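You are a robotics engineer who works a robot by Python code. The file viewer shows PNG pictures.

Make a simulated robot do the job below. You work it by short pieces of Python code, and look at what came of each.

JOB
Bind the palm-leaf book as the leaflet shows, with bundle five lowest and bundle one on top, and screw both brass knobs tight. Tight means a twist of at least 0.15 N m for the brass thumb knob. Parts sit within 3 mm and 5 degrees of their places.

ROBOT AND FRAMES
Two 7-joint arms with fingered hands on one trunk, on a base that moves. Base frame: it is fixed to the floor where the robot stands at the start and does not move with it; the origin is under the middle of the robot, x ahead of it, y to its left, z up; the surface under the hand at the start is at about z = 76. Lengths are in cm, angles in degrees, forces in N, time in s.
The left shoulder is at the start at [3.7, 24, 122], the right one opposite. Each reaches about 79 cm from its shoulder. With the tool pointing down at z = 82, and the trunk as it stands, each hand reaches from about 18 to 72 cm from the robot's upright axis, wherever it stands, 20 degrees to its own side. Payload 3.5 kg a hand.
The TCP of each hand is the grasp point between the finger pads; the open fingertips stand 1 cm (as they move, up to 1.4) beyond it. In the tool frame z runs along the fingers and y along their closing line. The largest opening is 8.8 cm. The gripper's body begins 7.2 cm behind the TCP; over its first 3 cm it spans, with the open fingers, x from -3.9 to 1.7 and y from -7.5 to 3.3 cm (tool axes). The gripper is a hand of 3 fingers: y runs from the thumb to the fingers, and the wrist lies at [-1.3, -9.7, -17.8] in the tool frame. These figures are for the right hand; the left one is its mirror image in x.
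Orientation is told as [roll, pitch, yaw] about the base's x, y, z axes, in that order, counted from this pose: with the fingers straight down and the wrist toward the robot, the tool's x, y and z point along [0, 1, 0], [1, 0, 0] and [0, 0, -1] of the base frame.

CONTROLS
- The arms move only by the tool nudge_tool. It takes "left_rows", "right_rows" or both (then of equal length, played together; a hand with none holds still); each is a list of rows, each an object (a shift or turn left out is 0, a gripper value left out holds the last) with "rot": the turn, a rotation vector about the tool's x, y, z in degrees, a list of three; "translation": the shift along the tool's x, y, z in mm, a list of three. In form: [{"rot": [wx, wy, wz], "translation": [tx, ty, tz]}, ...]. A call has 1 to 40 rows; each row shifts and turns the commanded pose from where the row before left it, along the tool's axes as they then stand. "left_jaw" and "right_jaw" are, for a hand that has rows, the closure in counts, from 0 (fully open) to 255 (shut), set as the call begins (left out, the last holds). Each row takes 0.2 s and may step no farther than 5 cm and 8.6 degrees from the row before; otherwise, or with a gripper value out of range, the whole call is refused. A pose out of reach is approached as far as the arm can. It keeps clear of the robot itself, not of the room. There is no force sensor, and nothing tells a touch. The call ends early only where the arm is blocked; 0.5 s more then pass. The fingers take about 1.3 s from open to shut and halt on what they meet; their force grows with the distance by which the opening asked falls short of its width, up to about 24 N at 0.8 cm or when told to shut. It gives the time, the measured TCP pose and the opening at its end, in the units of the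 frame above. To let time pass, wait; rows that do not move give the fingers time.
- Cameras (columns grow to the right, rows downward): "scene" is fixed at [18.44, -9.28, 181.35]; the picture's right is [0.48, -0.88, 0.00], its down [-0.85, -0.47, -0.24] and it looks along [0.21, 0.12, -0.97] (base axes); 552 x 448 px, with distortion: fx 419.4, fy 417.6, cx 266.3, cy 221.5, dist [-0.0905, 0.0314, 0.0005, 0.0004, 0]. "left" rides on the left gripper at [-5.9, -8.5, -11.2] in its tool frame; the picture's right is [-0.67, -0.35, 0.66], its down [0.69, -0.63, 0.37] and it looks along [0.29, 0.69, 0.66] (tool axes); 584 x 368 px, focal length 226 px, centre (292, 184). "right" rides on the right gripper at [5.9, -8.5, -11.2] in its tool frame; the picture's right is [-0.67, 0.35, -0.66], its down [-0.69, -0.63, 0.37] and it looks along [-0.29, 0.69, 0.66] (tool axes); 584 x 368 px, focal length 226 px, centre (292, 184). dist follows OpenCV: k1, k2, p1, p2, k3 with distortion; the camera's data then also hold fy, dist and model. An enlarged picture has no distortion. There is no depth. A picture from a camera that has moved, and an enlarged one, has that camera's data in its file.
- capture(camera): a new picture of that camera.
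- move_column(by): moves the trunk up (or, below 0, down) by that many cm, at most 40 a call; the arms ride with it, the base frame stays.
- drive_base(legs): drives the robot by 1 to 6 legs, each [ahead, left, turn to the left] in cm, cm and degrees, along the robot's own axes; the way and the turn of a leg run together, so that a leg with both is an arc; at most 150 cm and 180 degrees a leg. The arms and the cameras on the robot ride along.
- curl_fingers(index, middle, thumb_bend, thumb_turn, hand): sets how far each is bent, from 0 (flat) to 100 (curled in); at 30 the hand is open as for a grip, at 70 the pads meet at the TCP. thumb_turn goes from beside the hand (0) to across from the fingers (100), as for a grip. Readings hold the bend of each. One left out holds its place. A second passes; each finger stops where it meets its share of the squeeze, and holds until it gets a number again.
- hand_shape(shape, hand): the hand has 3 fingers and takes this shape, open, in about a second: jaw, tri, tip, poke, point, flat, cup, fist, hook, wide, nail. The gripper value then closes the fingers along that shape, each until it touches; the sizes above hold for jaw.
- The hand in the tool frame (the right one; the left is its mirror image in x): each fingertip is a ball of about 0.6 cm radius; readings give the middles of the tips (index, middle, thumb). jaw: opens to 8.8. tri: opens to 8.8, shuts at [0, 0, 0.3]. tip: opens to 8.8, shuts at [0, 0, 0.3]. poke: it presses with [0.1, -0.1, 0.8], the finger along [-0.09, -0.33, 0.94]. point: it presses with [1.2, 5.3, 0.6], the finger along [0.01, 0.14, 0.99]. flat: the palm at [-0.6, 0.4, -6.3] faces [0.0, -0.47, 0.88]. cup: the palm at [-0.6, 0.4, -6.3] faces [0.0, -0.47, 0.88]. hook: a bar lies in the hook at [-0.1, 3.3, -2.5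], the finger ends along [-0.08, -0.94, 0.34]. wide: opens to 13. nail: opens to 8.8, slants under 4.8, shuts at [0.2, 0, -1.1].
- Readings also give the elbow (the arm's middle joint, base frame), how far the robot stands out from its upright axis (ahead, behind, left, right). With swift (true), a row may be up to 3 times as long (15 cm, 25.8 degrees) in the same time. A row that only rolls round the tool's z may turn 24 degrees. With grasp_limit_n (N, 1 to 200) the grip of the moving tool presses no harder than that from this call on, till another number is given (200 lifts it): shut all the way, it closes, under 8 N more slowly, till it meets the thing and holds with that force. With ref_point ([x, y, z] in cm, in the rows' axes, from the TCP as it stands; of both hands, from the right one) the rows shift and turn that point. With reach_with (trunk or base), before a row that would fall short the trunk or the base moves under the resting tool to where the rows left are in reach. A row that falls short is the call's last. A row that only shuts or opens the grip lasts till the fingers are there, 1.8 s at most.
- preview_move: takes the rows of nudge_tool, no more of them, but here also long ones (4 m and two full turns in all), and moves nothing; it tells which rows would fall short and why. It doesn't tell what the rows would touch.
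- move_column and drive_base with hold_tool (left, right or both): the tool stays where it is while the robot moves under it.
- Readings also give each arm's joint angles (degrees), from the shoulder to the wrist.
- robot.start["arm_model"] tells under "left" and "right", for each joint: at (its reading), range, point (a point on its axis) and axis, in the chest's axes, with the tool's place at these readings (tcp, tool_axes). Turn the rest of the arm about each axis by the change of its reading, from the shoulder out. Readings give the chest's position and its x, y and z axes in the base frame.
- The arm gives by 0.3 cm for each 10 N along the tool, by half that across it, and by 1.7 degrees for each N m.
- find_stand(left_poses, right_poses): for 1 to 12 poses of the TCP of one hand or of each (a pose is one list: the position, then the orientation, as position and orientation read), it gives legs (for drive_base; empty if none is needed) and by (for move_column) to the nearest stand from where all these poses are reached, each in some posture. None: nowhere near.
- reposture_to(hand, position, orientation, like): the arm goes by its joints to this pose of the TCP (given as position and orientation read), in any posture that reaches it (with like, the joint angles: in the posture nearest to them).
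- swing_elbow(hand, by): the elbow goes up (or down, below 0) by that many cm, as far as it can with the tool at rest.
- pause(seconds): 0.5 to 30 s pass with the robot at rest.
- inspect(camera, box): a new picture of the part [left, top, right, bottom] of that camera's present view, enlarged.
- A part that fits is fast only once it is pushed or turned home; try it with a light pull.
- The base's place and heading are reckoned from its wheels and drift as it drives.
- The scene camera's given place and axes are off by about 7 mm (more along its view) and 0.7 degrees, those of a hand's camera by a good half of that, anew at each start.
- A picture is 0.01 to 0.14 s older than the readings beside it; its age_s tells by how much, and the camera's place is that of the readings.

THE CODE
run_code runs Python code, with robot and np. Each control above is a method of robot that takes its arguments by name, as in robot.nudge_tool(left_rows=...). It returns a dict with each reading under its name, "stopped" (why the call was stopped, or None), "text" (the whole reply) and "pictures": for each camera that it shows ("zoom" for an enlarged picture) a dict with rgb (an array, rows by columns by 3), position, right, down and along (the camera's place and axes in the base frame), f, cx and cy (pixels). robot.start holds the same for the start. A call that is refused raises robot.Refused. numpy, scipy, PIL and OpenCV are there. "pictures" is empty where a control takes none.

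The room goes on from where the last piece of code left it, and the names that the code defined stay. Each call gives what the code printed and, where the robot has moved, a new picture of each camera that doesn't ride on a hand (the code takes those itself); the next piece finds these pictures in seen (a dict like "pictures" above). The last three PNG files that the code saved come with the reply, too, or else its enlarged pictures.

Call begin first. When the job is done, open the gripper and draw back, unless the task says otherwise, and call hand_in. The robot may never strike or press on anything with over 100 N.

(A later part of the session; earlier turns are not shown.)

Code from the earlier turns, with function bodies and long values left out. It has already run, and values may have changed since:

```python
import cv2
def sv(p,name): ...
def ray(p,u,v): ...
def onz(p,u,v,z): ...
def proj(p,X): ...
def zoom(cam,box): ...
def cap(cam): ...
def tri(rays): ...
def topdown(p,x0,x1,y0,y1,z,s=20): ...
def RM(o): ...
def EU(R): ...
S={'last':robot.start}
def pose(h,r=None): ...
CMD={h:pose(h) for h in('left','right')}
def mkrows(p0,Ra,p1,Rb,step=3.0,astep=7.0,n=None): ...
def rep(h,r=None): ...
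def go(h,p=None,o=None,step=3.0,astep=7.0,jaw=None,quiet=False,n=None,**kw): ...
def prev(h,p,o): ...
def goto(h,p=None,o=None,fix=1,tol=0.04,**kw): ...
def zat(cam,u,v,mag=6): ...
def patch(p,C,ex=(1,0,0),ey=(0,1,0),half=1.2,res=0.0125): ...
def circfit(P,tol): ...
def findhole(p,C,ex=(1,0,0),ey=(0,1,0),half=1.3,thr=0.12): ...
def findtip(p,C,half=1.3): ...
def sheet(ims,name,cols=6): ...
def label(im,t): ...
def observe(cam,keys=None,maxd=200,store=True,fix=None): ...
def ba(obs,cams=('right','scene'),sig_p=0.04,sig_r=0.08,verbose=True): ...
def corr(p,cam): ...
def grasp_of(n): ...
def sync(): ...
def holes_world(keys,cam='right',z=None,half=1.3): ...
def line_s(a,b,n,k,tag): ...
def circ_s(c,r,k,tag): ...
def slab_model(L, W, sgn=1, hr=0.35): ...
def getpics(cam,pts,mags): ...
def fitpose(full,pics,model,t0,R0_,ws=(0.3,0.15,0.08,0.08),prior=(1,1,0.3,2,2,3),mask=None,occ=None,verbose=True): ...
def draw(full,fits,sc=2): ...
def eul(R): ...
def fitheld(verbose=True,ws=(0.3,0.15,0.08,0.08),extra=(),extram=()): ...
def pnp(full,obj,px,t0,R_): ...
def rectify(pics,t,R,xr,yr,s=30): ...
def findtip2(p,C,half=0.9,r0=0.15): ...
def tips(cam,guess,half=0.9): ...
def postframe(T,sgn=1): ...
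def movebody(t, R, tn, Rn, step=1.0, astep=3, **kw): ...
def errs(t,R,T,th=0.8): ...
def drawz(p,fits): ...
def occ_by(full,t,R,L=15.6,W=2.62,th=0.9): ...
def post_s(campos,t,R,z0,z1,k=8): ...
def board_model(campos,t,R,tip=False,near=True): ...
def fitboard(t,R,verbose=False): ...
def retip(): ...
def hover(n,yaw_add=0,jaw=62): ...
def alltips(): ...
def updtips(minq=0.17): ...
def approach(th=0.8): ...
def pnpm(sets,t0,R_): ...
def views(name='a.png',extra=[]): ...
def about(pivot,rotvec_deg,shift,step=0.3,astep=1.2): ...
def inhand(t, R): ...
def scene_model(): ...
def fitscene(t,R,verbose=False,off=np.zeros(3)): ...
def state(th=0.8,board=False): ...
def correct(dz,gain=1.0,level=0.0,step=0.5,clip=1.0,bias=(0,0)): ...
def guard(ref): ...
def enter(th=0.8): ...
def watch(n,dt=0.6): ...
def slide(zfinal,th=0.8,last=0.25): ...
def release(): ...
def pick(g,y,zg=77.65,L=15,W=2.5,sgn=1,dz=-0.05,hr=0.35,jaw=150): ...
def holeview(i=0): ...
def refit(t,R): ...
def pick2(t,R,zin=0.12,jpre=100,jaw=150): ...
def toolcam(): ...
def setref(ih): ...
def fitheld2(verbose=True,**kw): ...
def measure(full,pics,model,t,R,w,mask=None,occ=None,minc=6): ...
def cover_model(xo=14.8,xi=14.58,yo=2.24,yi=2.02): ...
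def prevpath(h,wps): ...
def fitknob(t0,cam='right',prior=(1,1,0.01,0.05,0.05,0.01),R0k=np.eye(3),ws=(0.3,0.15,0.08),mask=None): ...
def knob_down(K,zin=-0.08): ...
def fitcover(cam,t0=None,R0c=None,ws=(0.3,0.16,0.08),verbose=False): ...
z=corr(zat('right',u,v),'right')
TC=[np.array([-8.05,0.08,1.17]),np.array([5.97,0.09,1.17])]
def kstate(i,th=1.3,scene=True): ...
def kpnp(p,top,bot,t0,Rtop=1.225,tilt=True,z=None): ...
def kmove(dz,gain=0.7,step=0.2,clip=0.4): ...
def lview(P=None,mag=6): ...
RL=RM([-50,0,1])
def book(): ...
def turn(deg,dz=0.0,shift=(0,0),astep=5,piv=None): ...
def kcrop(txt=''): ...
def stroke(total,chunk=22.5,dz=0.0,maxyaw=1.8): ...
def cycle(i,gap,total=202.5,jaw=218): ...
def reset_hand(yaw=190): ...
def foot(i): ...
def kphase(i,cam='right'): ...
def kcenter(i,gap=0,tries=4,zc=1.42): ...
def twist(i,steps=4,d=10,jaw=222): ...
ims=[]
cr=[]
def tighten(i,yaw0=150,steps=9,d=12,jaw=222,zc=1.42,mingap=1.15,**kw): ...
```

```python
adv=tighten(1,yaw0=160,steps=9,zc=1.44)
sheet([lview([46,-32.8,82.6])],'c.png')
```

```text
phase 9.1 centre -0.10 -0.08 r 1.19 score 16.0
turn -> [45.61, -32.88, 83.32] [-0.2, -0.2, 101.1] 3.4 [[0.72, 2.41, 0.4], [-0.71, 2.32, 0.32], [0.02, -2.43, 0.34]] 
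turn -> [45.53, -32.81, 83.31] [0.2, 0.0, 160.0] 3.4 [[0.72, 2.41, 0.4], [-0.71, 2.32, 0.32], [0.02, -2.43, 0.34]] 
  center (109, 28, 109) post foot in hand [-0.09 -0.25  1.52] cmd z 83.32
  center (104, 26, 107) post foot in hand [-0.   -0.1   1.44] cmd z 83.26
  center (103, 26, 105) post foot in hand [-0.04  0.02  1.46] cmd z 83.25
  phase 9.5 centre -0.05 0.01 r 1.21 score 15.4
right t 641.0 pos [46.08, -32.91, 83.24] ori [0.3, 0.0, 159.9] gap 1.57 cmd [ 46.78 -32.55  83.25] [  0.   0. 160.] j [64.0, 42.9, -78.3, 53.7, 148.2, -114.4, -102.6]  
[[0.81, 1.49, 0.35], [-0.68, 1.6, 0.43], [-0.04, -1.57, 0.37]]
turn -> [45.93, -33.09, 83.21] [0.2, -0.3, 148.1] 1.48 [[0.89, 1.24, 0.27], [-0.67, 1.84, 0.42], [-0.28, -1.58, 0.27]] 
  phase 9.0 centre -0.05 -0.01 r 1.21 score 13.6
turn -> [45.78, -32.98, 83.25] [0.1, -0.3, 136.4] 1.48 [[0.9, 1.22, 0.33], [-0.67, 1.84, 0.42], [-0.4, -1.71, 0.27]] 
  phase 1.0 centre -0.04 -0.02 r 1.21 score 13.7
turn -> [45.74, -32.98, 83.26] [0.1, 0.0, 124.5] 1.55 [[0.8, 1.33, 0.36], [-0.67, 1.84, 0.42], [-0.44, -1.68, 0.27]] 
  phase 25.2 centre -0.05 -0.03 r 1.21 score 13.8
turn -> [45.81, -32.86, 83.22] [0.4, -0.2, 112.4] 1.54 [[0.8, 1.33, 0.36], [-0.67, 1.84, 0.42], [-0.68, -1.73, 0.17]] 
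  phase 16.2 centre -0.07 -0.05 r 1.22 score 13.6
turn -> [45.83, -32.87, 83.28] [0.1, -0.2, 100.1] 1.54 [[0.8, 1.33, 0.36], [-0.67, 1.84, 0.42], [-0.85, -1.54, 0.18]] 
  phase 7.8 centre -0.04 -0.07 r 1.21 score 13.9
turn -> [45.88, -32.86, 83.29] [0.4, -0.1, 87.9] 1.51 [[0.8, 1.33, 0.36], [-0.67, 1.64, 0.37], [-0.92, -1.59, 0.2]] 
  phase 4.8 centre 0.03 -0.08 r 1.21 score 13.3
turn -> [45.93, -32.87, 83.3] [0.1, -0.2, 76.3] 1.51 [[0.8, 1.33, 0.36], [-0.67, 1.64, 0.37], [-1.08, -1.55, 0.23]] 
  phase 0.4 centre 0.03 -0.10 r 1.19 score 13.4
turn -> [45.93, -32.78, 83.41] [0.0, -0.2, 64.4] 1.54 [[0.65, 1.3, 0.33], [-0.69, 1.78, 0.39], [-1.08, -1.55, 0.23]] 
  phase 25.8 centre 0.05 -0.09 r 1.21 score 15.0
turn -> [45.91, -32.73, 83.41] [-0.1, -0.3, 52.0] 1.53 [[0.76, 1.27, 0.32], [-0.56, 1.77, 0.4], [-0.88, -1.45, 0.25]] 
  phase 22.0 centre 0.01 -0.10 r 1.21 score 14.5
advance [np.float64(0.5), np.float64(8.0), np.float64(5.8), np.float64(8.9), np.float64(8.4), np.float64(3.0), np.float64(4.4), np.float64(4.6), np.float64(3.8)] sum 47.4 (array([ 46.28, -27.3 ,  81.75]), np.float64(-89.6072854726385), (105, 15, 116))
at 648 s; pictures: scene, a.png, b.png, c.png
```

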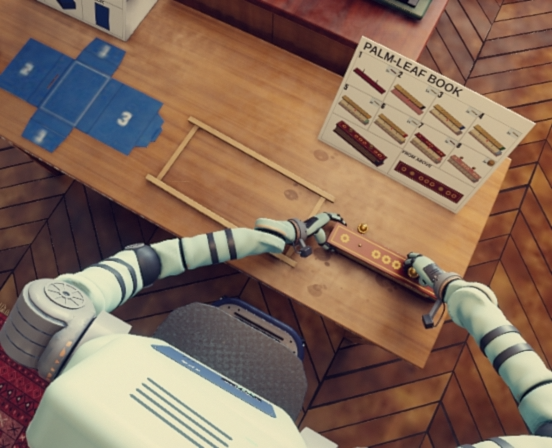

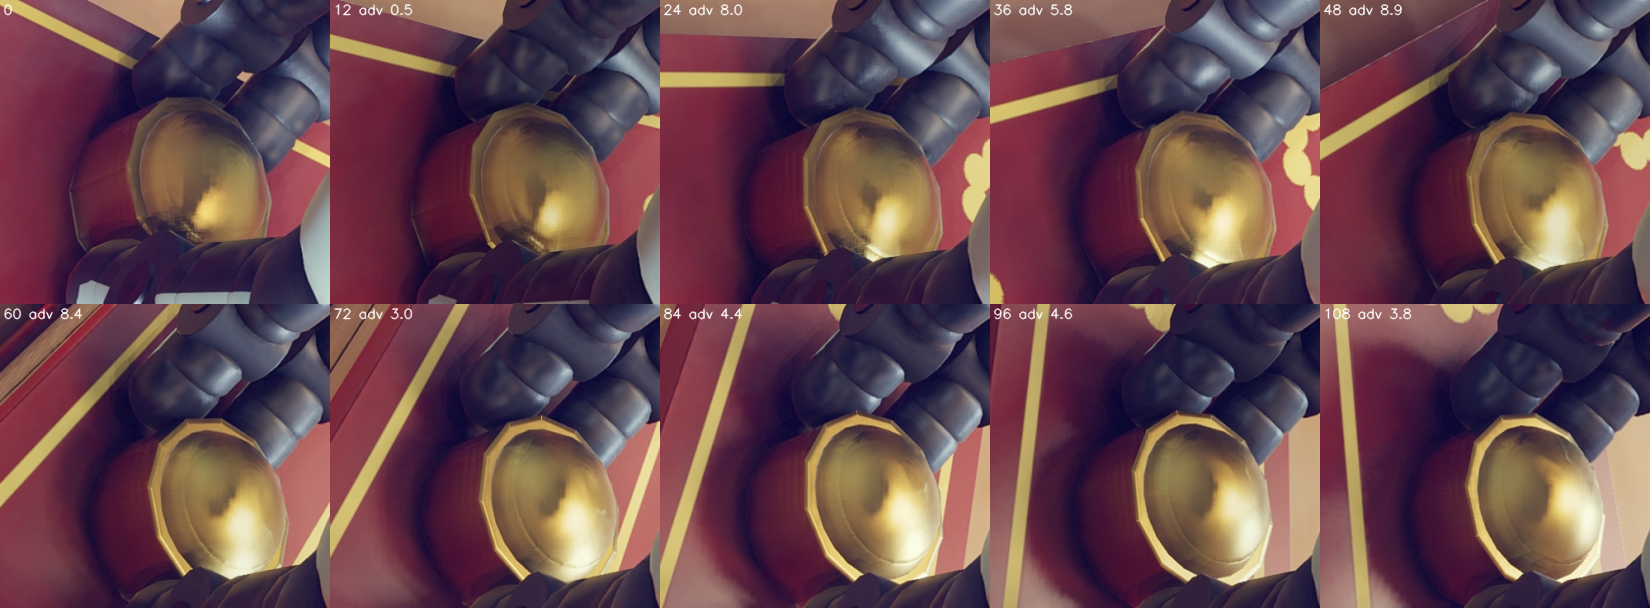

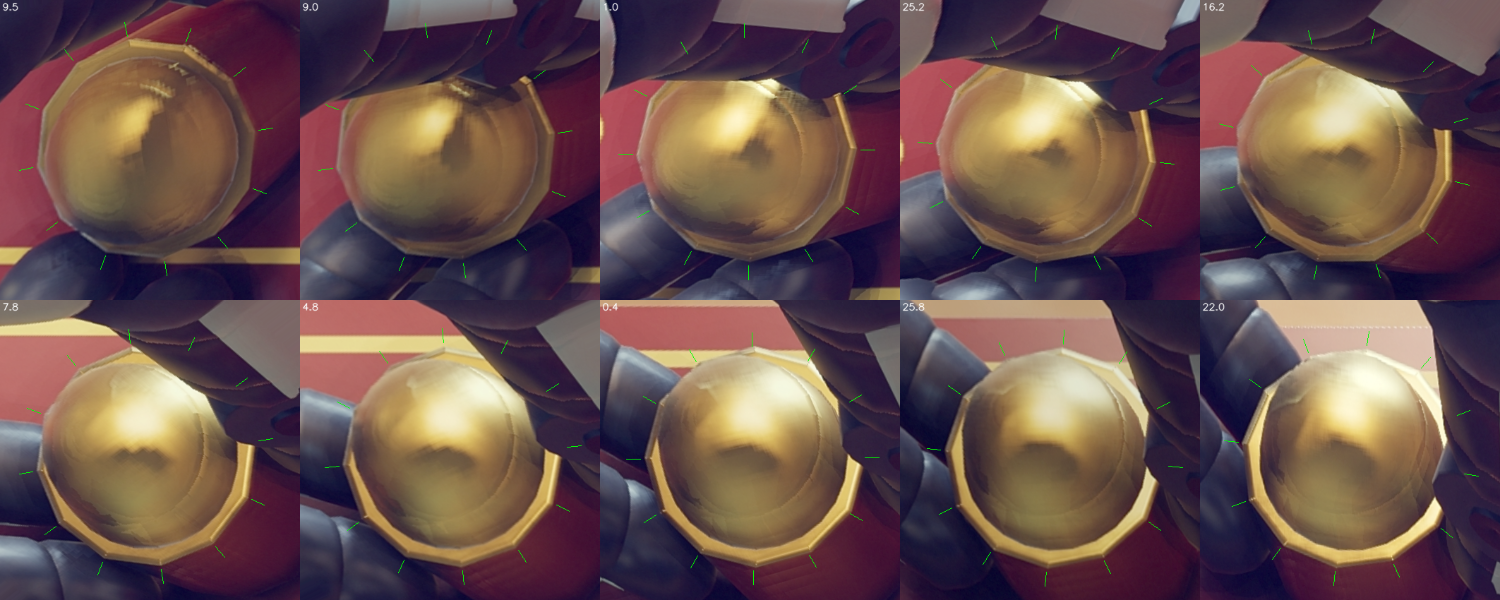

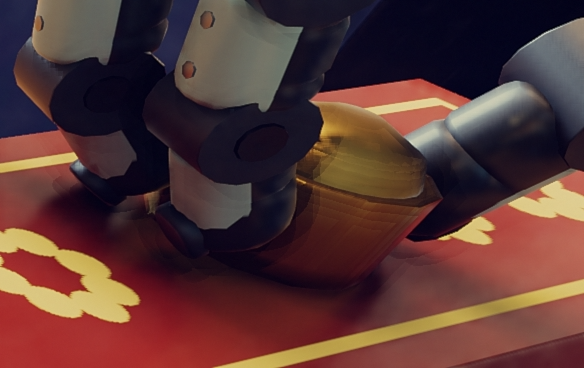

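```python
adv=tighten(1,yaw0=160,steps=8,zc=1.43,jaw=230)
sheet([lview([46,-32.8,82.6])],'c.png')
```

```text
phase 21.9 centre -0.02 -0.07 r 1.19 score 16.0
turn -> [45.8, -32.95, 83.31] [0.0, -0.4, 105.8] 3.3 [[0.78, 2.37, 0.26], [-0.7, 2.37, 0.31], [-0.01, -2.41, 0.39]] 
turn -> [46.06, -33.01, 83.45] [-0.2, -0.2, 160.0] 3.3 [[0.78, 2.37, 0.26], [-0.7, 2.37, 0.31], [-0.01, -2.41, 0.39]] 
  center (108, 28, 108) post foot in hand [-0.08 -0.23  1.7 ] cmd z 83.43
  center (105, 28, 105) post foot in hand [-0.03 -0.05  1.53] cmd z 83.23
  center (99, 26, 100) post foot in hand [ 0.01 -0.01  1.44] cmd z 83.15
  phase 22.2 centre -0.04 0.01 r 1.21 score 15.9
right t 657.8 pos [46.29, -32.84, 83.07] ori [-0.2, -0.1, 159.9] gap 1.41 cmd [ 47.08 -32.58  83.15] [  0.   0. 160.] j [64.4, 42.4, -78.5, 52.3, 148.8, -114.8, -103.3]  
[[0.8, 1.39, 0.53], [-0.82, 1.61, 0.46], [-0.02, -1.6, 0.26]]
turn -> [46.31, -33.1, 83.14] [0.1, -0.2, 147.7] 1.36 [[0.9, 1.27, 0.39], [-0.84, 1.7, 0.39], [-0.31, -1.55, 0.22]] 
  phase 22.3 centre -0.05 -0.01 r 1.21 score 13.2
turn -> [46.04, -33.1, 83.19] [0.1, 0.1, 136.1] 1.35 [[0.79, 1.17, 0.47], [-0.78, 1.81, 0.39], [-0.6, -1.62, 0.29]] 
  phase 21.7 centre -0.05 -0.02 r 1.21 score 13.8
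advance [np.float64(-0.1), np.float64(0.7)] sum 0.6 (array([ 46.3 , -27.14,  81.75]), np.float64(-89.53148640184864), (114, 14, 138))
at 660 s; pictures: scene, a.png, b.png, c.png
```

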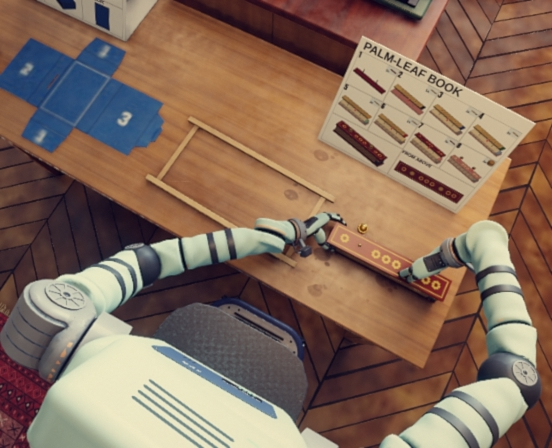

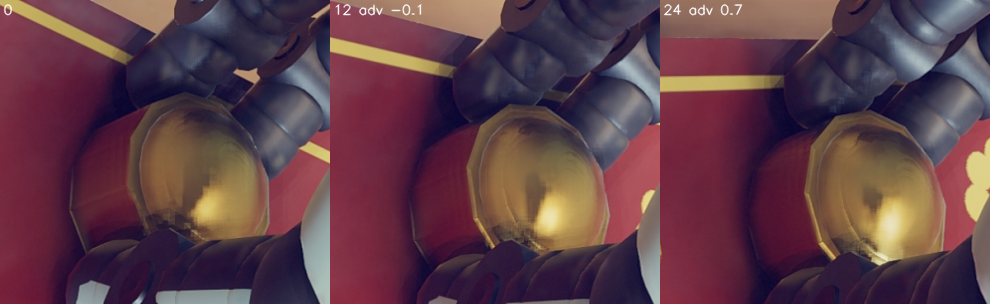

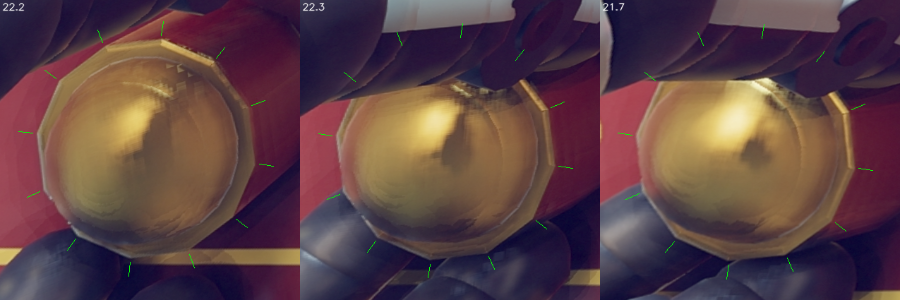

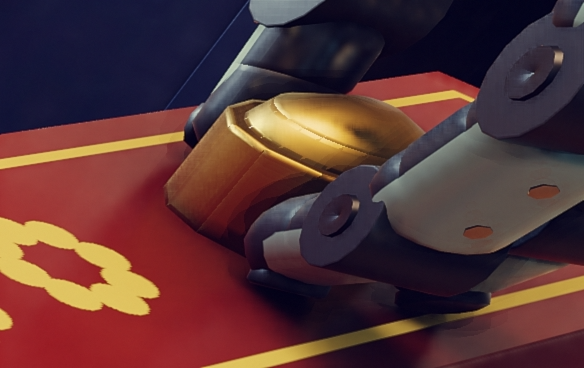

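```python
go('left',jaw=55,n=5);b0=book();print(b0)
ph=21.7;cr=[]
for k in range(4):
    turn(-8,astep=4);p2,v=kphase(1);a=(ph-p2+8)%30-8;ph=p2;b=book();print('   adv %.1f'%a,b,'left end x %.2f'%(b[0][0]-15*np.cos(np.radians(b[1]))));cr.append(kcrop(f'{8*(k+1)} adv {a:.1f}'))
    if abs(b[1]-b0[1])>1.5:break
sheet(cr,'a.png',5)
```

```text
left t 662.1 pos [46.06, -13.75, 78.98] ori [-49.8, 0.0, 1.0] gap 6.77 cmd [ 46.34 -13.71  79.14] [-50.   0.   1.] j [25.1, 10.9, -46.2, 78.2, 23.8, -30.0, 78.4]  
(array([ 46.29, -27.2 ,  81.75]), np.float64(-89.5398501985018), (117, 14, 137))
turn -> [46.05, -33.08, 83.18] [0.4, 0.2, 128.0] 1.16 [[0.78, 0.86, 0.28], [-0.68, 1.5, 0.29], [-0.49, -1.07, 0.23]] 
  phase 20.9 centre -0.05 -0.04 r 1.21 score 9.0
   adv 0.8 (array([ 46.3 , -27.19,  81.75]), np.float64(-89.52666447061844), (114, 14, 138)) left end x 46.18
turn -> [46.03, -33.15, 83.36] [0.5, -0.2, 120.3] 1.11 [[0.78, 0.86, 0.28], [-0.81, 1.47, 0.28], [-0.68, -1.03, 0.24]] 
  phase 21.0 centre -0.02 0.02 r 1.19 score 9.7
   adv -0.1 (array([ 46.31, -27.19,  81.75]), np.float64(-89.53152744388993), (111, 14, 137)) left end x 46.19
turn -> [46.11, -33.13, 83.29] [0.2, -0.2, 112.2] 1.06 [[0.78, 0.86, 0.28], [-0.81, 1.54, 0.41], [-0.49, -1.07, 0.11]] 
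  phase 10.2 centre -0.05 -0.06 r 1.21 score 11.3
   adv 10.8 (array([ 46.37, -27.16,  81.75]), np.float64(-89.55209759042619), (109, 14, 138)) left end x 46.25
turn -> [45.92, -33.04, 83.34] [0.1, -0.1, 104.0] 1.2 [[0.81, 0.53, 0.01], [-0.84, 1.54, 0.44], [0.28, -0.65, 0.11]] 
  phase 27.9 centre 0.02 0.12 r 1.18 score 8.7
   adv 12.2 (array([ 46.59, -27.09,  81.75]), np.float64(-88.53675271773263), (113, 14, 137)) left end x 46.21
at 665 s; pictures: scene, a.png
```

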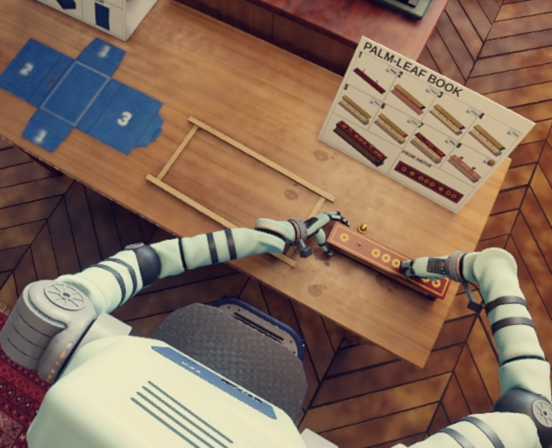

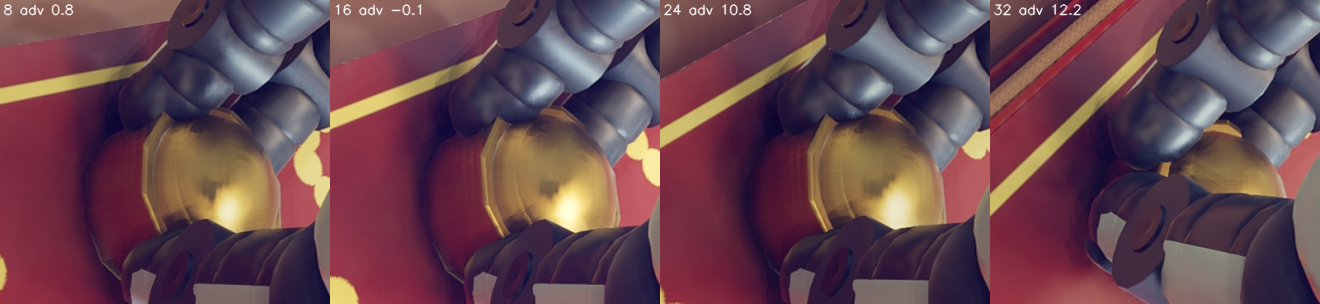

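```python
import inspect as _i
r=go('right',jaw=150,n=4)
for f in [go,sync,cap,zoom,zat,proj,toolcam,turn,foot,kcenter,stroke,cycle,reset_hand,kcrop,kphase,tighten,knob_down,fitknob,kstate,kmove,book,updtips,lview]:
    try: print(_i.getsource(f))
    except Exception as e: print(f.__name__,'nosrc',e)
print(CMD)
```

```text
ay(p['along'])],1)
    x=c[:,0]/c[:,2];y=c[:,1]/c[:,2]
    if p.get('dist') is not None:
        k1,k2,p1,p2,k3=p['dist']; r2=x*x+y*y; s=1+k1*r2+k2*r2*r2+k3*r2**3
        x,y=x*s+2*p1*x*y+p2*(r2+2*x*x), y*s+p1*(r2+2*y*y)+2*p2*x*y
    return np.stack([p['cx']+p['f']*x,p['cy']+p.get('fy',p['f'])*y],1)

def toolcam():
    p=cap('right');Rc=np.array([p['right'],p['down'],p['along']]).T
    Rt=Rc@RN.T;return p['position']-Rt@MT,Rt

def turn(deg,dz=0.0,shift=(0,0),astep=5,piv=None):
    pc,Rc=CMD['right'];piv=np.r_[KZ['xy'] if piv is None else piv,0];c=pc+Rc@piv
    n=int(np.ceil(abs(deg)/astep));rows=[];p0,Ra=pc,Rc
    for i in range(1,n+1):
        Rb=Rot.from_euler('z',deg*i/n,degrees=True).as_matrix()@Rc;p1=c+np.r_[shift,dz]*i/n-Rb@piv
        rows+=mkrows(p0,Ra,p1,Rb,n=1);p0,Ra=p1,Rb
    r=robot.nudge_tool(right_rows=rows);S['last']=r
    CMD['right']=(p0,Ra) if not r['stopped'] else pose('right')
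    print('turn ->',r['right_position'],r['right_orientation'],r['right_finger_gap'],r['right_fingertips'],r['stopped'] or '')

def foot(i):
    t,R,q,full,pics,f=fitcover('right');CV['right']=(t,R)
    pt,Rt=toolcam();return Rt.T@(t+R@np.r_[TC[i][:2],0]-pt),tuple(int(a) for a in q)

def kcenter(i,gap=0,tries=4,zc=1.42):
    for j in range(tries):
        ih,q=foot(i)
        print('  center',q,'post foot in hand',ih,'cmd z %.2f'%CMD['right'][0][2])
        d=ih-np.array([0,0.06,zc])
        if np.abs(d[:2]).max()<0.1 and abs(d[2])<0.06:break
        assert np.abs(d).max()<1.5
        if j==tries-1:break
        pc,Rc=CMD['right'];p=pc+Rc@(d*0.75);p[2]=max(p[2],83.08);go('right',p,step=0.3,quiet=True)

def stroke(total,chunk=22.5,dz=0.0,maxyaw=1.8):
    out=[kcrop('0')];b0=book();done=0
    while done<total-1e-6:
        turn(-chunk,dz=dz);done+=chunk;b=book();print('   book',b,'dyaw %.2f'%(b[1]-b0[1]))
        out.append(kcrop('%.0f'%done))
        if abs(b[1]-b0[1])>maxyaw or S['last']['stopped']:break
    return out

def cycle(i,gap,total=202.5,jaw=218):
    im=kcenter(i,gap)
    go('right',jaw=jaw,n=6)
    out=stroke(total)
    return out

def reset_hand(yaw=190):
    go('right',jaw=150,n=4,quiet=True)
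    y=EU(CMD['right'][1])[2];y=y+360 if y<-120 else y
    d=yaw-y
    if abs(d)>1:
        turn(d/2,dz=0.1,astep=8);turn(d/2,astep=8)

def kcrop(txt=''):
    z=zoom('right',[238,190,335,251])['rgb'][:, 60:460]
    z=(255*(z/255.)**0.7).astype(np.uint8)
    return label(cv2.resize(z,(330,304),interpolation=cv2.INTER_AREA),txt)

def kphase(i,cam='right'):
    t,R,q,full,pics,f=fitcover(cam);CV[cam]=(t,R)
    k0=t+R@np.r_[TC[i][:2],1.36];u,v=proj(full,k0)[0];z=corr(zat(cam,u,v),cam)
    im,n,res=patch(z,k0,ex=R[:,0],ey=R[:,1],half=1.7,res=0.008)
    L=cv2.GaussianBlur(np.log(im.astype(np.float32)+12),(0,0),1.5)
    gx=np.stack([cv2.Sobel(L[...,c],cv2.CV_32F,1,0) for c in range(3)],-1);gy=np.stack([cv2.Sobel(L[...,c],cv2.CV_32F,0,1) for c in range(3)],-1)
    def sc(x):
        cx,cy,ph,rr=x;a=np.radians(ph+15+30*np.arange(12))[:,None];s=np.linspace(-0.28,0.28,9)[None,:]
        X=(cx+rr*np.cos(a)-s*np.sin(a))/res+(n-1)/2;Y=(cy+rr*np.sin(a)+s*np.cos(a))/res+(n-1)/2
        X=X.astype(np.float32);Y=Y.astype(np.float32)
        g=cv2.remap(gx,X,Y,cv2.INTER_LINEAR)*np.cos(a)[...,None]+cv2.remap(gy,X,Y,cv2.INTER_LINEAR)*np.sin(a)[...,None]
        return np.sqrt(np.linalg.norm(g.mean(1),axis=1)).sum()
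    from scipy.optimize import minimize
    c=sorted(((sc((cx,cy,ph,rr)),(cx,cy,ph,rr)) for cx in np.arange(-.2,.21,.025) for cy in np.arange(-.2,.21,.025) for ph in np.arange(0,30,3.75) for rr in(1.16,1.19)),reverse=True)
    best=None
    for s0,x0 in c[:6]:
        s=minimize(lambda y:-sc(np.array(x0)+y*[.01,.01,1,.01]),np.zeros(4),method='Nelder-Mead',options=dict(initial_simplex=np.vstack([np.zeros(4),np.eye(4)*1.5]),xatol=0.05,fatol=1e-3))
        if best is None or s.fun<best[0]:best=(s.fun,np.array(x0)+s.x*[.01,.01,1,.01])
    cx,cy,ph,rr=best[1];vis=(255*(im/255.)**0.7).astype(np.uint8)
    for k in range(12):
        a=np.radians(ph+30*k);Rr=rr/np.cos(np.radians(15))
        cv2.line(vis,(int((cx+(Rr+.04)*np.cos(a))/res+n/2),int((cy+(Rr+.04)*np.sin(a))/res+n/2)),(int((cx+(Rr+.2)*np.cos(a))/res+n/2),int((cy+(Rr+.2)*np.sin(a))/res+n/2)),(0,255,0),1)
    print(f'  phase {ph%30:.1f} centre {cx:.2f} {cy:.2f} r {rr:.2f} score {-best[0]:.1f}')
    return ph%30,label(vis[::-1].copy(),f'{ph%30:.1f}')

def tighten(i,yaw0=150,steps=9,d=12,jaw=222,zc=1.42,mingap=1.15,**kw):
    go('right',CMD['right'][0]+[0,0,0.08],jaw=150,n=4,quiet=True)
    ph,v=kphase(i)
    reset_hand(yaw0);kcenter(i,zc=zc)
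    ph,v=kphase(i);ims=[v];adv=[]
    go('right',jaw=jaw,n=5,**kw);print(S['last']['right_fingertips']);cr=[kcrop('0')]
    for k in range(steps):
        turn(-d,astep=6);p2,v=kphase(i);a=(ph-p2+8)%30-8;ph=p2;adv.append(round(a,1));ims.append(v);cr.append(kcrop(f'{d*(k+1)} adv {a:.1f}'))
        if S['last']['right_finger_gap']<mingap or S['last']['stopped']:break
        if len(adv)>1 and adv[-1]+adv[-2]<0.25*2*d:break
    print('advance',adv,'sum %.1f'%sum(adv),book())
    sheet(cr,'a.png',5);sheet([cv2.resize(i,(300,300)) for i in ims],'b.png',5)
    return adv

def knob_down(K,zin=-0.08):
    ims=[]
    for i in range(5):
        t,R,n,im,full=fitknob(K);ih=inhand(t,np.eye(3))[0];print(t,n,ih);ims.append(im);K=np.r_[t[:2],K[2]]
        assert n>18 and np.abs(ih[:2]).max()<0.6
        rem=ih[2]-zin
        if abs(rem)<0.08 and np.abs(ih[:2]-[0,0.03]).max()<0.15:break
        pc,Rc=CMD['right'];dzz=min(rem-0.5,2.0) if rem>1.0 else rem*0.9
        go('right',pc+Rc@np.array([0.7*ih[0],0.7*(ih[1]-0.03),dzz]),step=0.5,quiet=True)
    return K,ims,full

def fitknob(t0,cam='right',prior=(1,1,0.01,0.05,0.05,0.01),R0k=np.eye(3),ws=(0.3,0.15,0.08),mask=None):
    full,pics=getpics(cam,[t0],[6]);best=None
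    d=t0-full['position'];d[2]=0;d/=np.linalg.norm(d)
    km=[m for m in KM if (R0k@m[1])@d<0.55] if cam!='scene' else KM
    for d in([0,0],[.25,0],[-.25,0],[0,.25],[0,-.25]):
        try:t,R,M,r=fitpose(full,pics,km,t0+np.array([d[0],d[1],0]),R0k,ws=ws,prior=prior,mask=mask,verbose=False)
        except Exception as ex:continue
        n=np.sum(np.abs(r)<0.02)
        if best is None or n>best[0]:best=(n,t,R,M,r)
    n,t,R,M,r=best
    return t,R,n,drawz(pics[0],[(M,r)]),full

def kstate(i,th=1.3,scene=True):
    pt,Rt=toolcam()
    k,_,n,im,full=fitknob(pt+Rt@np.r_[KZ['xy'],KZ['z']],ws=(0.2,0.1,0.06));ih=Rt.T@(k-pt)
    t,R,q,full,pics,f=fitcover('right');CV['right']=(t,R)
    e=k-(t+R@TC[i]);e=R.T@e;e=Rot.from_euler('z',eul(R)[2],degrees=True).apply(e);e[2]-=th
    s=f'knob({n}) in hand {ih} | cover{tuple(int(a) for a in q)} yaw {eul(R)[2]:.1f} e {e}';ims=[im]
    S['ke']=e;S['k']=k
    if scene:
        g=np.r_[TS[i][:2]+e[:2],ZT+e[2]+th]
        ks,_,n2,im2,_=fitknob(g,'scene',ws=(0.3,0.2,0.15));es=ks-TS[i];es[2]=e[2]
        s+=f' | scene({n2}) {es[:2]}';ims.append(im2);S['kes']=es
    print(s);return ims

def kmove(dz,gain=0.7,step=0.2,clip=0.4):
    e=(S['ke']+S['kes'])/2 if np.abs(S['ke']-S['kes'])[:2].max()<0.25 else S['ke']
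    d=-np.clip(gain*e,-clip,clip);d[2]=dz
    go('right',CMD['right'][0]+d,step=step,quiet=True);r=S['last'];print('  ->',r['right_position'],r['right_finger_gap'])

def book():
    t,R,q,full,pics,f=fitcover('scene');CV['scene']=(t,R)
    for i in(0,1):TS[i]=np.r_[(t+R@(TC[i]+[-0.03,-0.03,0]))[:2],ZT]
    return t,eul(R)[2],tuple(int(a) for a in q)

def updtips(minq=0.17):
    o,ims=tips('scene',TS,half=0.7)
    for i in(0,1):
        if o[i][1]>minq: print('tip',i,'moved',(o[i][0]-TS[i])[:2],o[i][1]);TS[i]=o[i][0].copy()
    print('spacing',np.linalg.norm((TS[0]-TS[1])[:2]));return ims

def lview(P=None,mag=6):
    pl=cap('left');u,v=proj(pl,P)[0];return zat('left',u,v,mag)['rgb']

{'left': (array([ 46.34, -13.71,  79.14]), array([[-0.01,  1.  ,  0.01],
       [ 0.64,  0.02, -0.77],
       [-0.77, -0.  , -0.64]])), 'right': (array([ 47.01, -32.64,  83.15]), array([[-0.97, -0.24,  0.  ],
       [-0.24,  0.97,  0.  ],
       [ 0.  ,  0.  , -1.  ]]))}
at 667 s; pictures: scene
```

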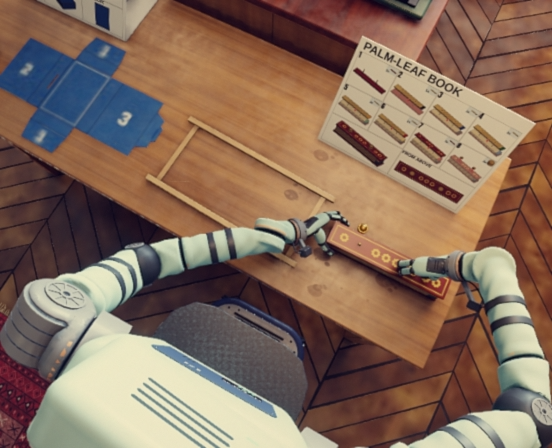

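```python
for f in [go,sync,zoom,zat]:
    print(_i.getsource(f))
print(S['last']['right_position'],S['last']['right_orientation'],S['last']['right_finger_gap'],S['last']['left_position'],S['last']['left_finger_gap'])
z=zoom('scene',[315,30,540,215])['rgb'];sv(z,'a.png')
z=zoom('scene',[310,195,470,325])['rgb'];sv(z,'b.png')
sv(cap('right')['rgb'],'c.png')
```

```text
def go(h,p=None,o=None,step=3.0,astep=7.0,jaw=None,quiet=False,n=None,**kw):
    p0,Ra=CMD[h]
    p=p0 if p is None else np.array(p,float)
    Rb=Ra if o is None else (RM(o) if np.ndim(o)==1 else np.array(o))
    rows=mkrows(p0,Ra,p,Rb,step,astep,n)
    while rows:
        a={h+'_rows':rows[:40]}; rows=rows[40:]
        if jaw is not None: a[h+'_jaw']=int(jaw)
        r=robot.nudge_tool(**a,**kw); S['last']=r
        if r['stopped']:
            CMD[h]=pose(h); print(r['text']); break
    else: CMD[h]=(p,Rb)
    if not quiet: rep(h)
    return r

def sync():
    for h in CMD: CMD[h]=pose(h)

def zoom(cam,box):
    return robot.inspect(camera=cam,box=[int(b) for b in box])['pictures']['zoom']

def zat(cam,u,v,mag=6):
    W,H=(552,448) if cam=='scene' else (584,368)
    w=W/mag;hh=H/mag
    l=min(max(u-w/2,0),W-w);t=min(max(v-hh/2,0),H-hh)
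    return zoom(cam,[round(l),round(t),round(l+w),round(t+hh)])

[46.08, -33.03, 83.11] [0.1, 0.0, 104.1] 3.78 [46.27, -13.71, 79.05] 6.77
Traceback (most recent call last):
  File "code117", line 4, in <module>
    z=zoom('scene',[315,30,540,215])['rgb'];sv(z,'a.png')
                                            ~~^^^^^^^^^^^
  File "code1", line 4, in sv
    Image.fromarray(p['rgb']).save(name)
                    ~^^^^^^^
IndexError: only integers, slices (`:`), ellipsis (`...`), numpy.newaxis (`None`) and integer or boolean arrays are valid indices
at 667 s; pictures: 3974_zoom.png
```

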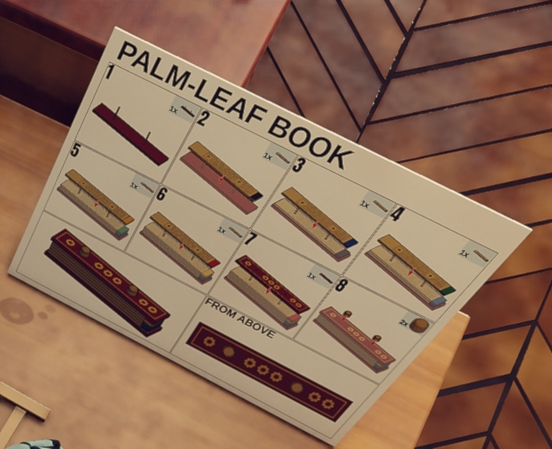

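```python
sv(zoom('scene',[310,195,470,325]),'b.png')
sv(cap('right'),'c.png');sv(cap('left'),'a.png')
print(book()); print(kphase(1)[0]); print(foot(1))
```

```text
(array([ 46.59, -26.98,  81.75]), np.float64(-88.51273141418923), (110, 14, 136))
  phase 7.0 centre -0.04 -0.07 r 1.21 score 16.8
6.98143814516284
(array([-0.71,  0.18,  1.41]), (62, 10, 62))
at 667 s; pictures: b.png, c.png, a.png
```

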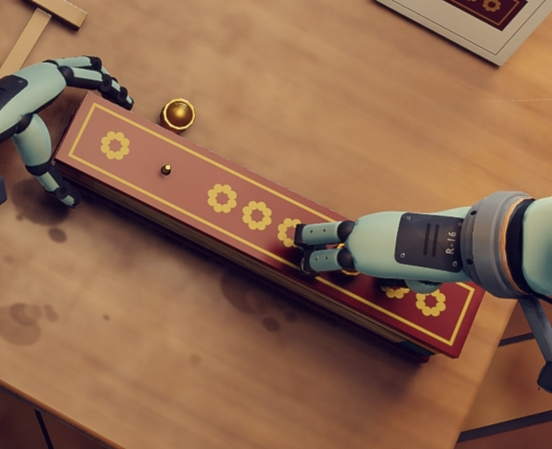

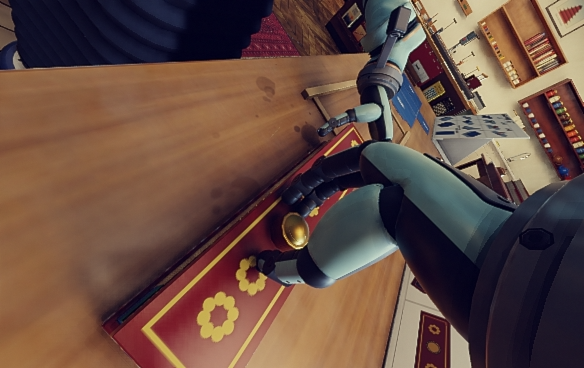

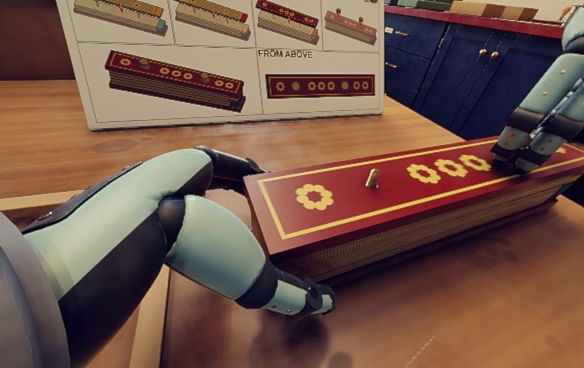

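```python
go('right',CMD['right'][0]+[0,0,6],step=1.0)
go('left',jaw=20,n=5)
go('left',CMD['left'][0]-RL[:,2]*8,step=1.0)
print(CMD, S['last']['left_elbow'],S['last']['right_elbow'])
sv(zoom('scene',[310,195,470,325]),'b.png')
```

```text
right t 669.0 pos [46.17, -33.1, 89.06] ori [0.1, 0.1, 103.7] gap 3.69 cmd [ 47.01 -32.64  89.15] [  0.   0. 104.] j [57.0, 64.1, -68.9, 79.7, 144.3, -78.2, -68.7]  
left t 670.3 pos [46.28, -13.7, 79.04] ori [-49.8, 0.1, 1.0] gap 7.98 cmd [ 46.34 -13.71  79.14] [-50.   0.   1.] j [25.1, 10.9, -46.3, 78.2, 23.9, -30.0, 78.3]  
left t 672.3 pos [46.01, -7.74, 84.1] ori [-49.8, 0.0, 1.1] gap 8.03 cmd [46.23 -7.58 84.29] [-50.   0.   1.] j [23.6, 23.0, -43.9, 95.1, 33.8, -39.1, 80.5]  
{'left': (array([46.23, -7.58, 84.29]), array([[-0.01,  1.  ,  0.01],
       [ 0.64,  0.02, -0.77],
       [-0.77, -0.  , -0.64]])), 'right': (array([ 47.01, -32.64,  89.15]), array([[-0.97, -0.24,  0.  ],
       [-0.24,  0.97,  0.  ],
       [ 0.  ,  0.  , -1.  ]]))} [15.75, 27.08, 95.96] [24.33, -52.18, 116.84]
at 672 s; pictures: scene, b.png
```

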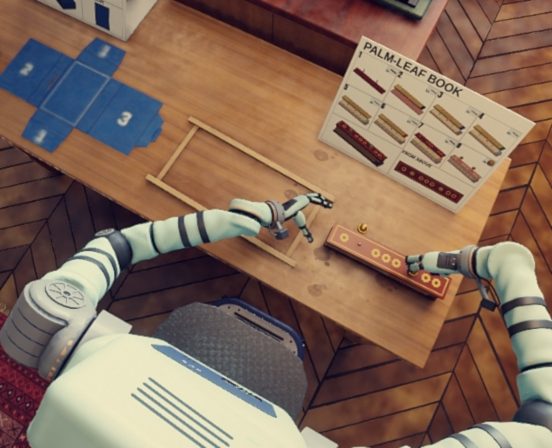

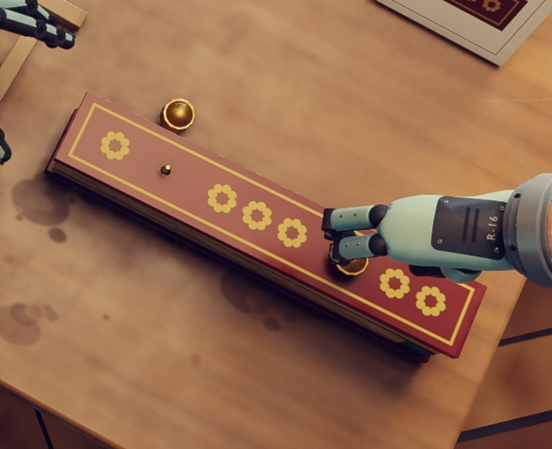

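```python
go('left',CMD['left'][0]-RL[:,2]*3,step=1.0,quiet=True)
ks,_,n,im,_=fitknob(np.array([52.1,-18.5,77.05]),'scene',ws=(0.3,0.2,0.15));print(ks,n)
sync()
go('right',[47,-30,91],[0,0,90],jaw=125,step=1.5)
go('right',[52.1,-18.1,87],[0,0,90],step=1.5)
go('right',[52.1,-18.1,83],[0,0,90],step=1.0)
t,R,n,im2,full=fitknob(np.array([52.1,-18.1,77.1]));print(t,n,inhand(t,np.eye(3))[0])
sheet([im,im2],'a.png',2);sv(cap('right'),'c.png')
```

```text
[ 52.15 -18.51  77.05] 59
right t 674.3 pos [46.89, -29.87, 91.02] ori [0.1, 0.0, 90.1] gap 4.38 cmd [ 47. -30.  91.] [ 0.  0. 90.] j [59.8, 66.4, -71.5, 87.7, 137.8, -64.0, -55.6]  
right t 676.8 pos [51.91, -17.82, 87.12] ori [0.2, 0.1, 90.2] gap 4.38 cmd [ 52.1 -18.1  87. ] [ 0.  0. 90.] j [65.9, 44.0, -75.5, 70.5, 131.5, -60.2, -51.0]  
right t 678.1 pos [52.18, -18.05, 83.09] ori [0.2, 0.0, 90.3] gap 4.38 cmd [ 52.1 -18.1  83. ] [ 0.  0. 90.] j [62.2, 39.4, -74.1, 63.4, 130.7, -60.0, -56.4]  
[ 52.05 -18.36  77.1 ] 41 [ 0.06 -0.31  5.91]
at 678 s; pictures: scene, a.png, c.png
```

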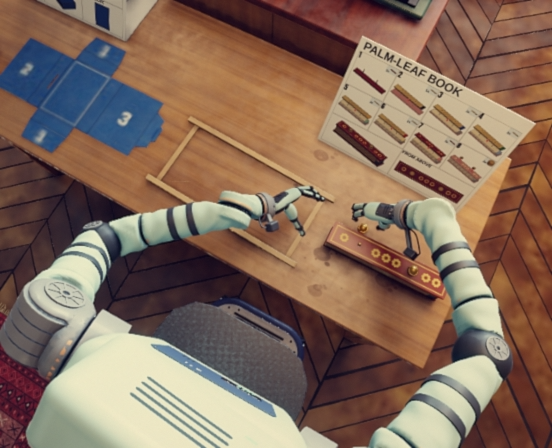

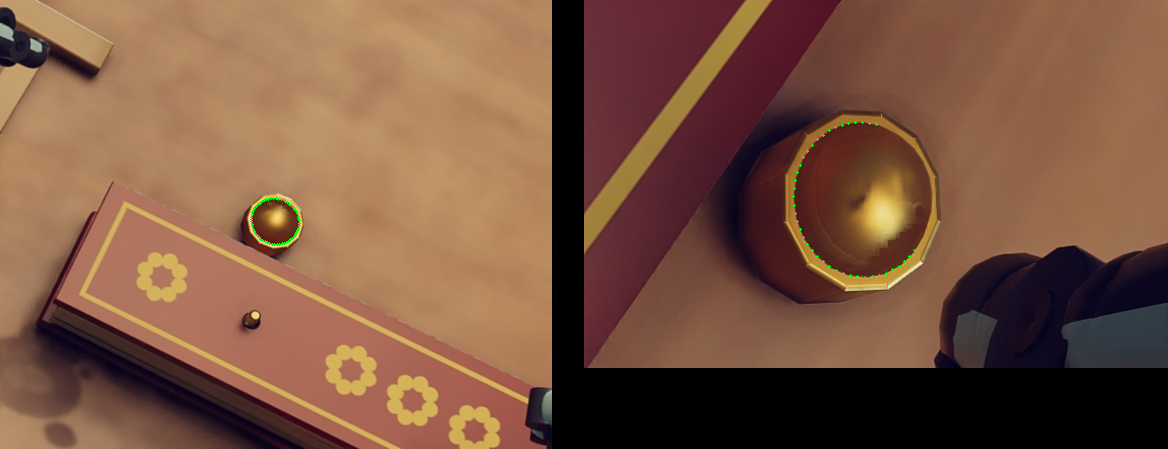

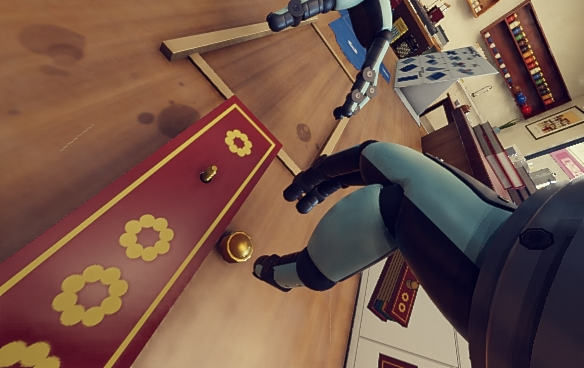

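```python
ims=[]
K=np.array([52.05,-18.3,77.05])
for zz in (80.5,78.6):
    pc=CMD['right'][0]
    go('right',[pc[0],pc[1]-0.08,zz],step=0.7)
    t,R,n,im2,full=fitknob(K);print(t,n,inhand(t,np.eye(3))[0]);ims.append(im2)
sheet(ims,'a.png',2);sv(cap('right'),'c.png');sv(zoom('scene',[310,170,470,300]),'b.png')
```

```text
right t 679.2 pos [52.26, -18.1, 80.54] ori [0.2, 0.1, 90.2] gap 4.38 cmd [ 52.1  -18.18  80.5 ] [ 0.  0. 90.] j [60.2, 36.1, -73.0, 57.8, 130.7, -60.3, -60.2]  
[ 52.1  -18.29  77.06] 38 [ 0.1  -0.23  3.55]
right t 680.8 pos [52.15, -18.14, 78.79] ori [0.1, 0.1, 90.2] gap 4.38 cmd [ 52.1  -18.26  78.6 ] [ 0.  0. 90.] j [58.6, 33.7, -72.2, 53.9, 130.5, -60.4, -63.0]  
[ 52.13 -18.28  77.06] 29 [-0.03 -0.2   1.83]
at 681 s; pictures: scene, a.png, c.png, b.png
```

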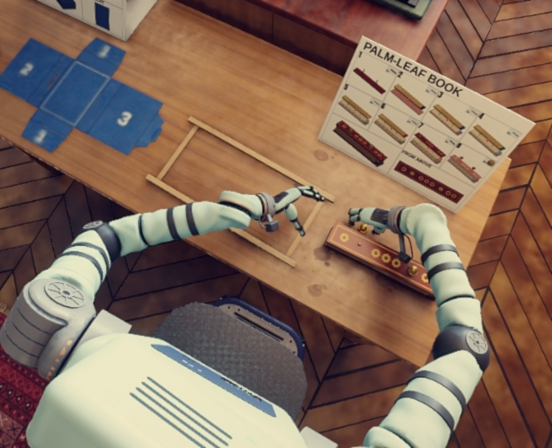

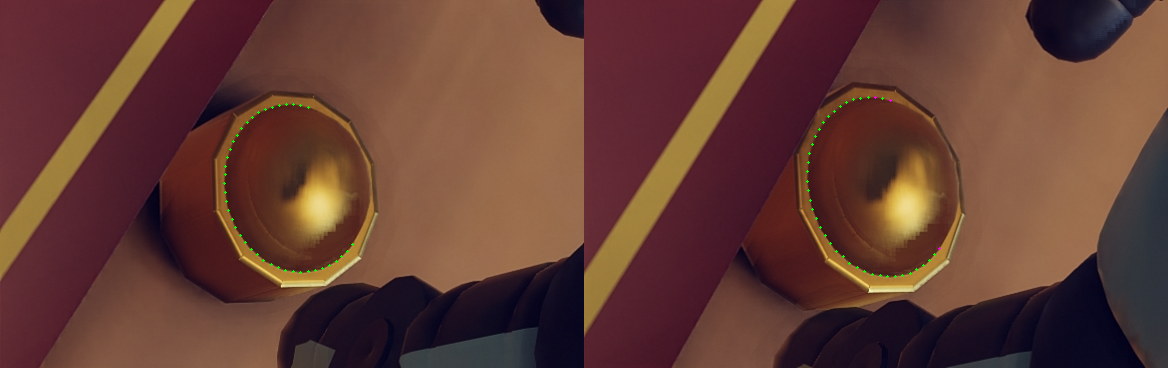

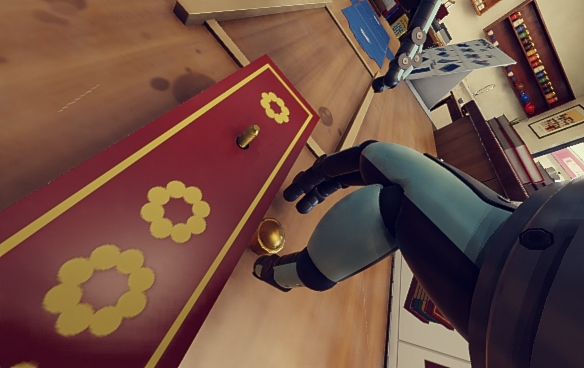

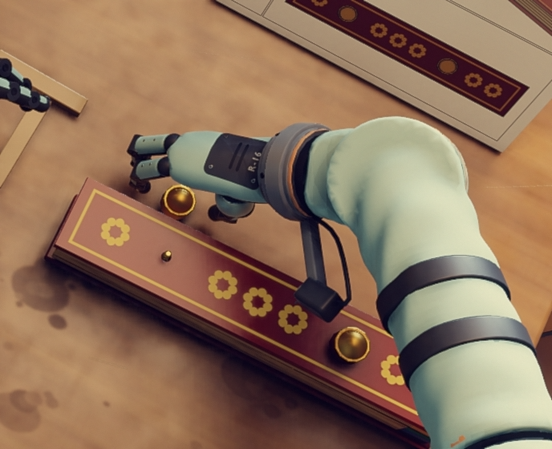

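```python
go('right',[52.15,-18.42,77.5],step=0.5)
t,R,n,im2,full=fitknob(np.array([52.15,-18.25,77.03]));print(t,n,inhand(t,np.eye(3))[0]);ims=[im2]
sheet(ims,'a.png',2);sv(zoom('scene',[340,190,400,240]),'b.png')
```

```text
right t 681.8 pos [52.19, -18.36, 77.66] ori [0.1, 0.1, 90.3] gap 4.38 cmd [ 52.15 -18.42  77.5 ] [ 0.  0. 90.] j [57.8, 32.1, -71.4, 50.7, 130.8, -61.0, -65.3]  
[ 52.24 -18.3   77.03] 32 [ 0.08 -0.    0.62]
at 682 s; pictures: scene, a.png, b.png
```

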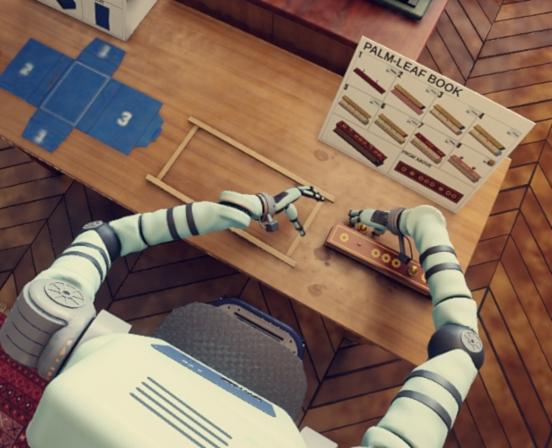

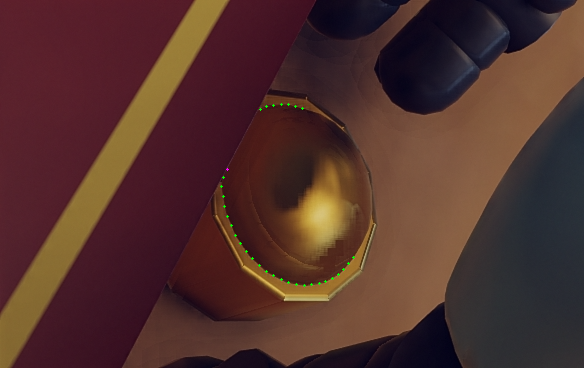

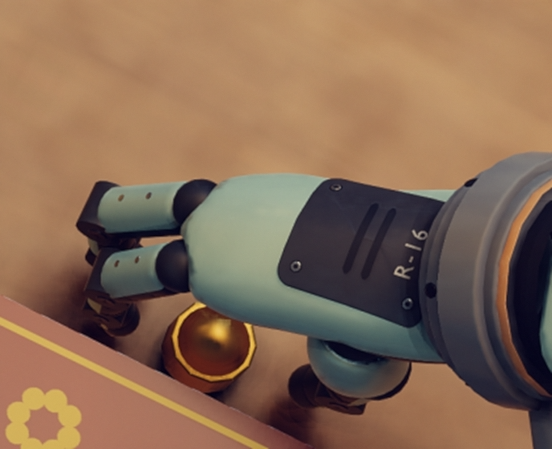

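```python
go('right',[52.15,-18.42,77.0],step=0.25)
t,R,n,im2,full=fitknob(np.array([52.2,-18.3,77.03]));print(t,n,inhand(t,np.eye(3))[0]);ims=[im2]
print(S['last']['right_fingertips'])
go('right',jaw=172,n=4);print(S['last']['right_fingertips'])
ims.append(kcrop('172'))
sheet([cv2.resize(i,(500,340)) for i in ims],'a.png',2);sv(zoom('scene',[340,190,400,240]),'b.png')
```

```text
right t 682.4 pos [52.22, -18.36, 77.15] ori [0.2, 0.1, 90.2] gap 4.38 cmd [ 52.15 -18.42  77.  ] [ 0.  0. 90.] j [57.4, 31.2, -71.0, 49.1, 130.9, -61.2, -66.2]  
[ 52.05 -18.23  77.03] 22 [0.05 0.02 0.18]
[[0.66, 2.74, 0.24], [-0.65, 2.82, 0.29], [-0.01, -2.85, 0.17]]
right t 684.0 pos [52.23, -18.36, 77.17] ori [0.1, 0.1, 90.2] gap 2.84 cmd [ 52.15 -18.42  77.  ] [ 0.  0. 90.] j [57.4, 31.2, -71.1, 49.2, 130.9, -61.2, -66.2]  
[[0.74, 1.99, 0.3], [-0.73, 2.04, 0.45], [0.05, -2.16, 0.3]]
at 684 s; pictures: scene, a.png, b.png
```

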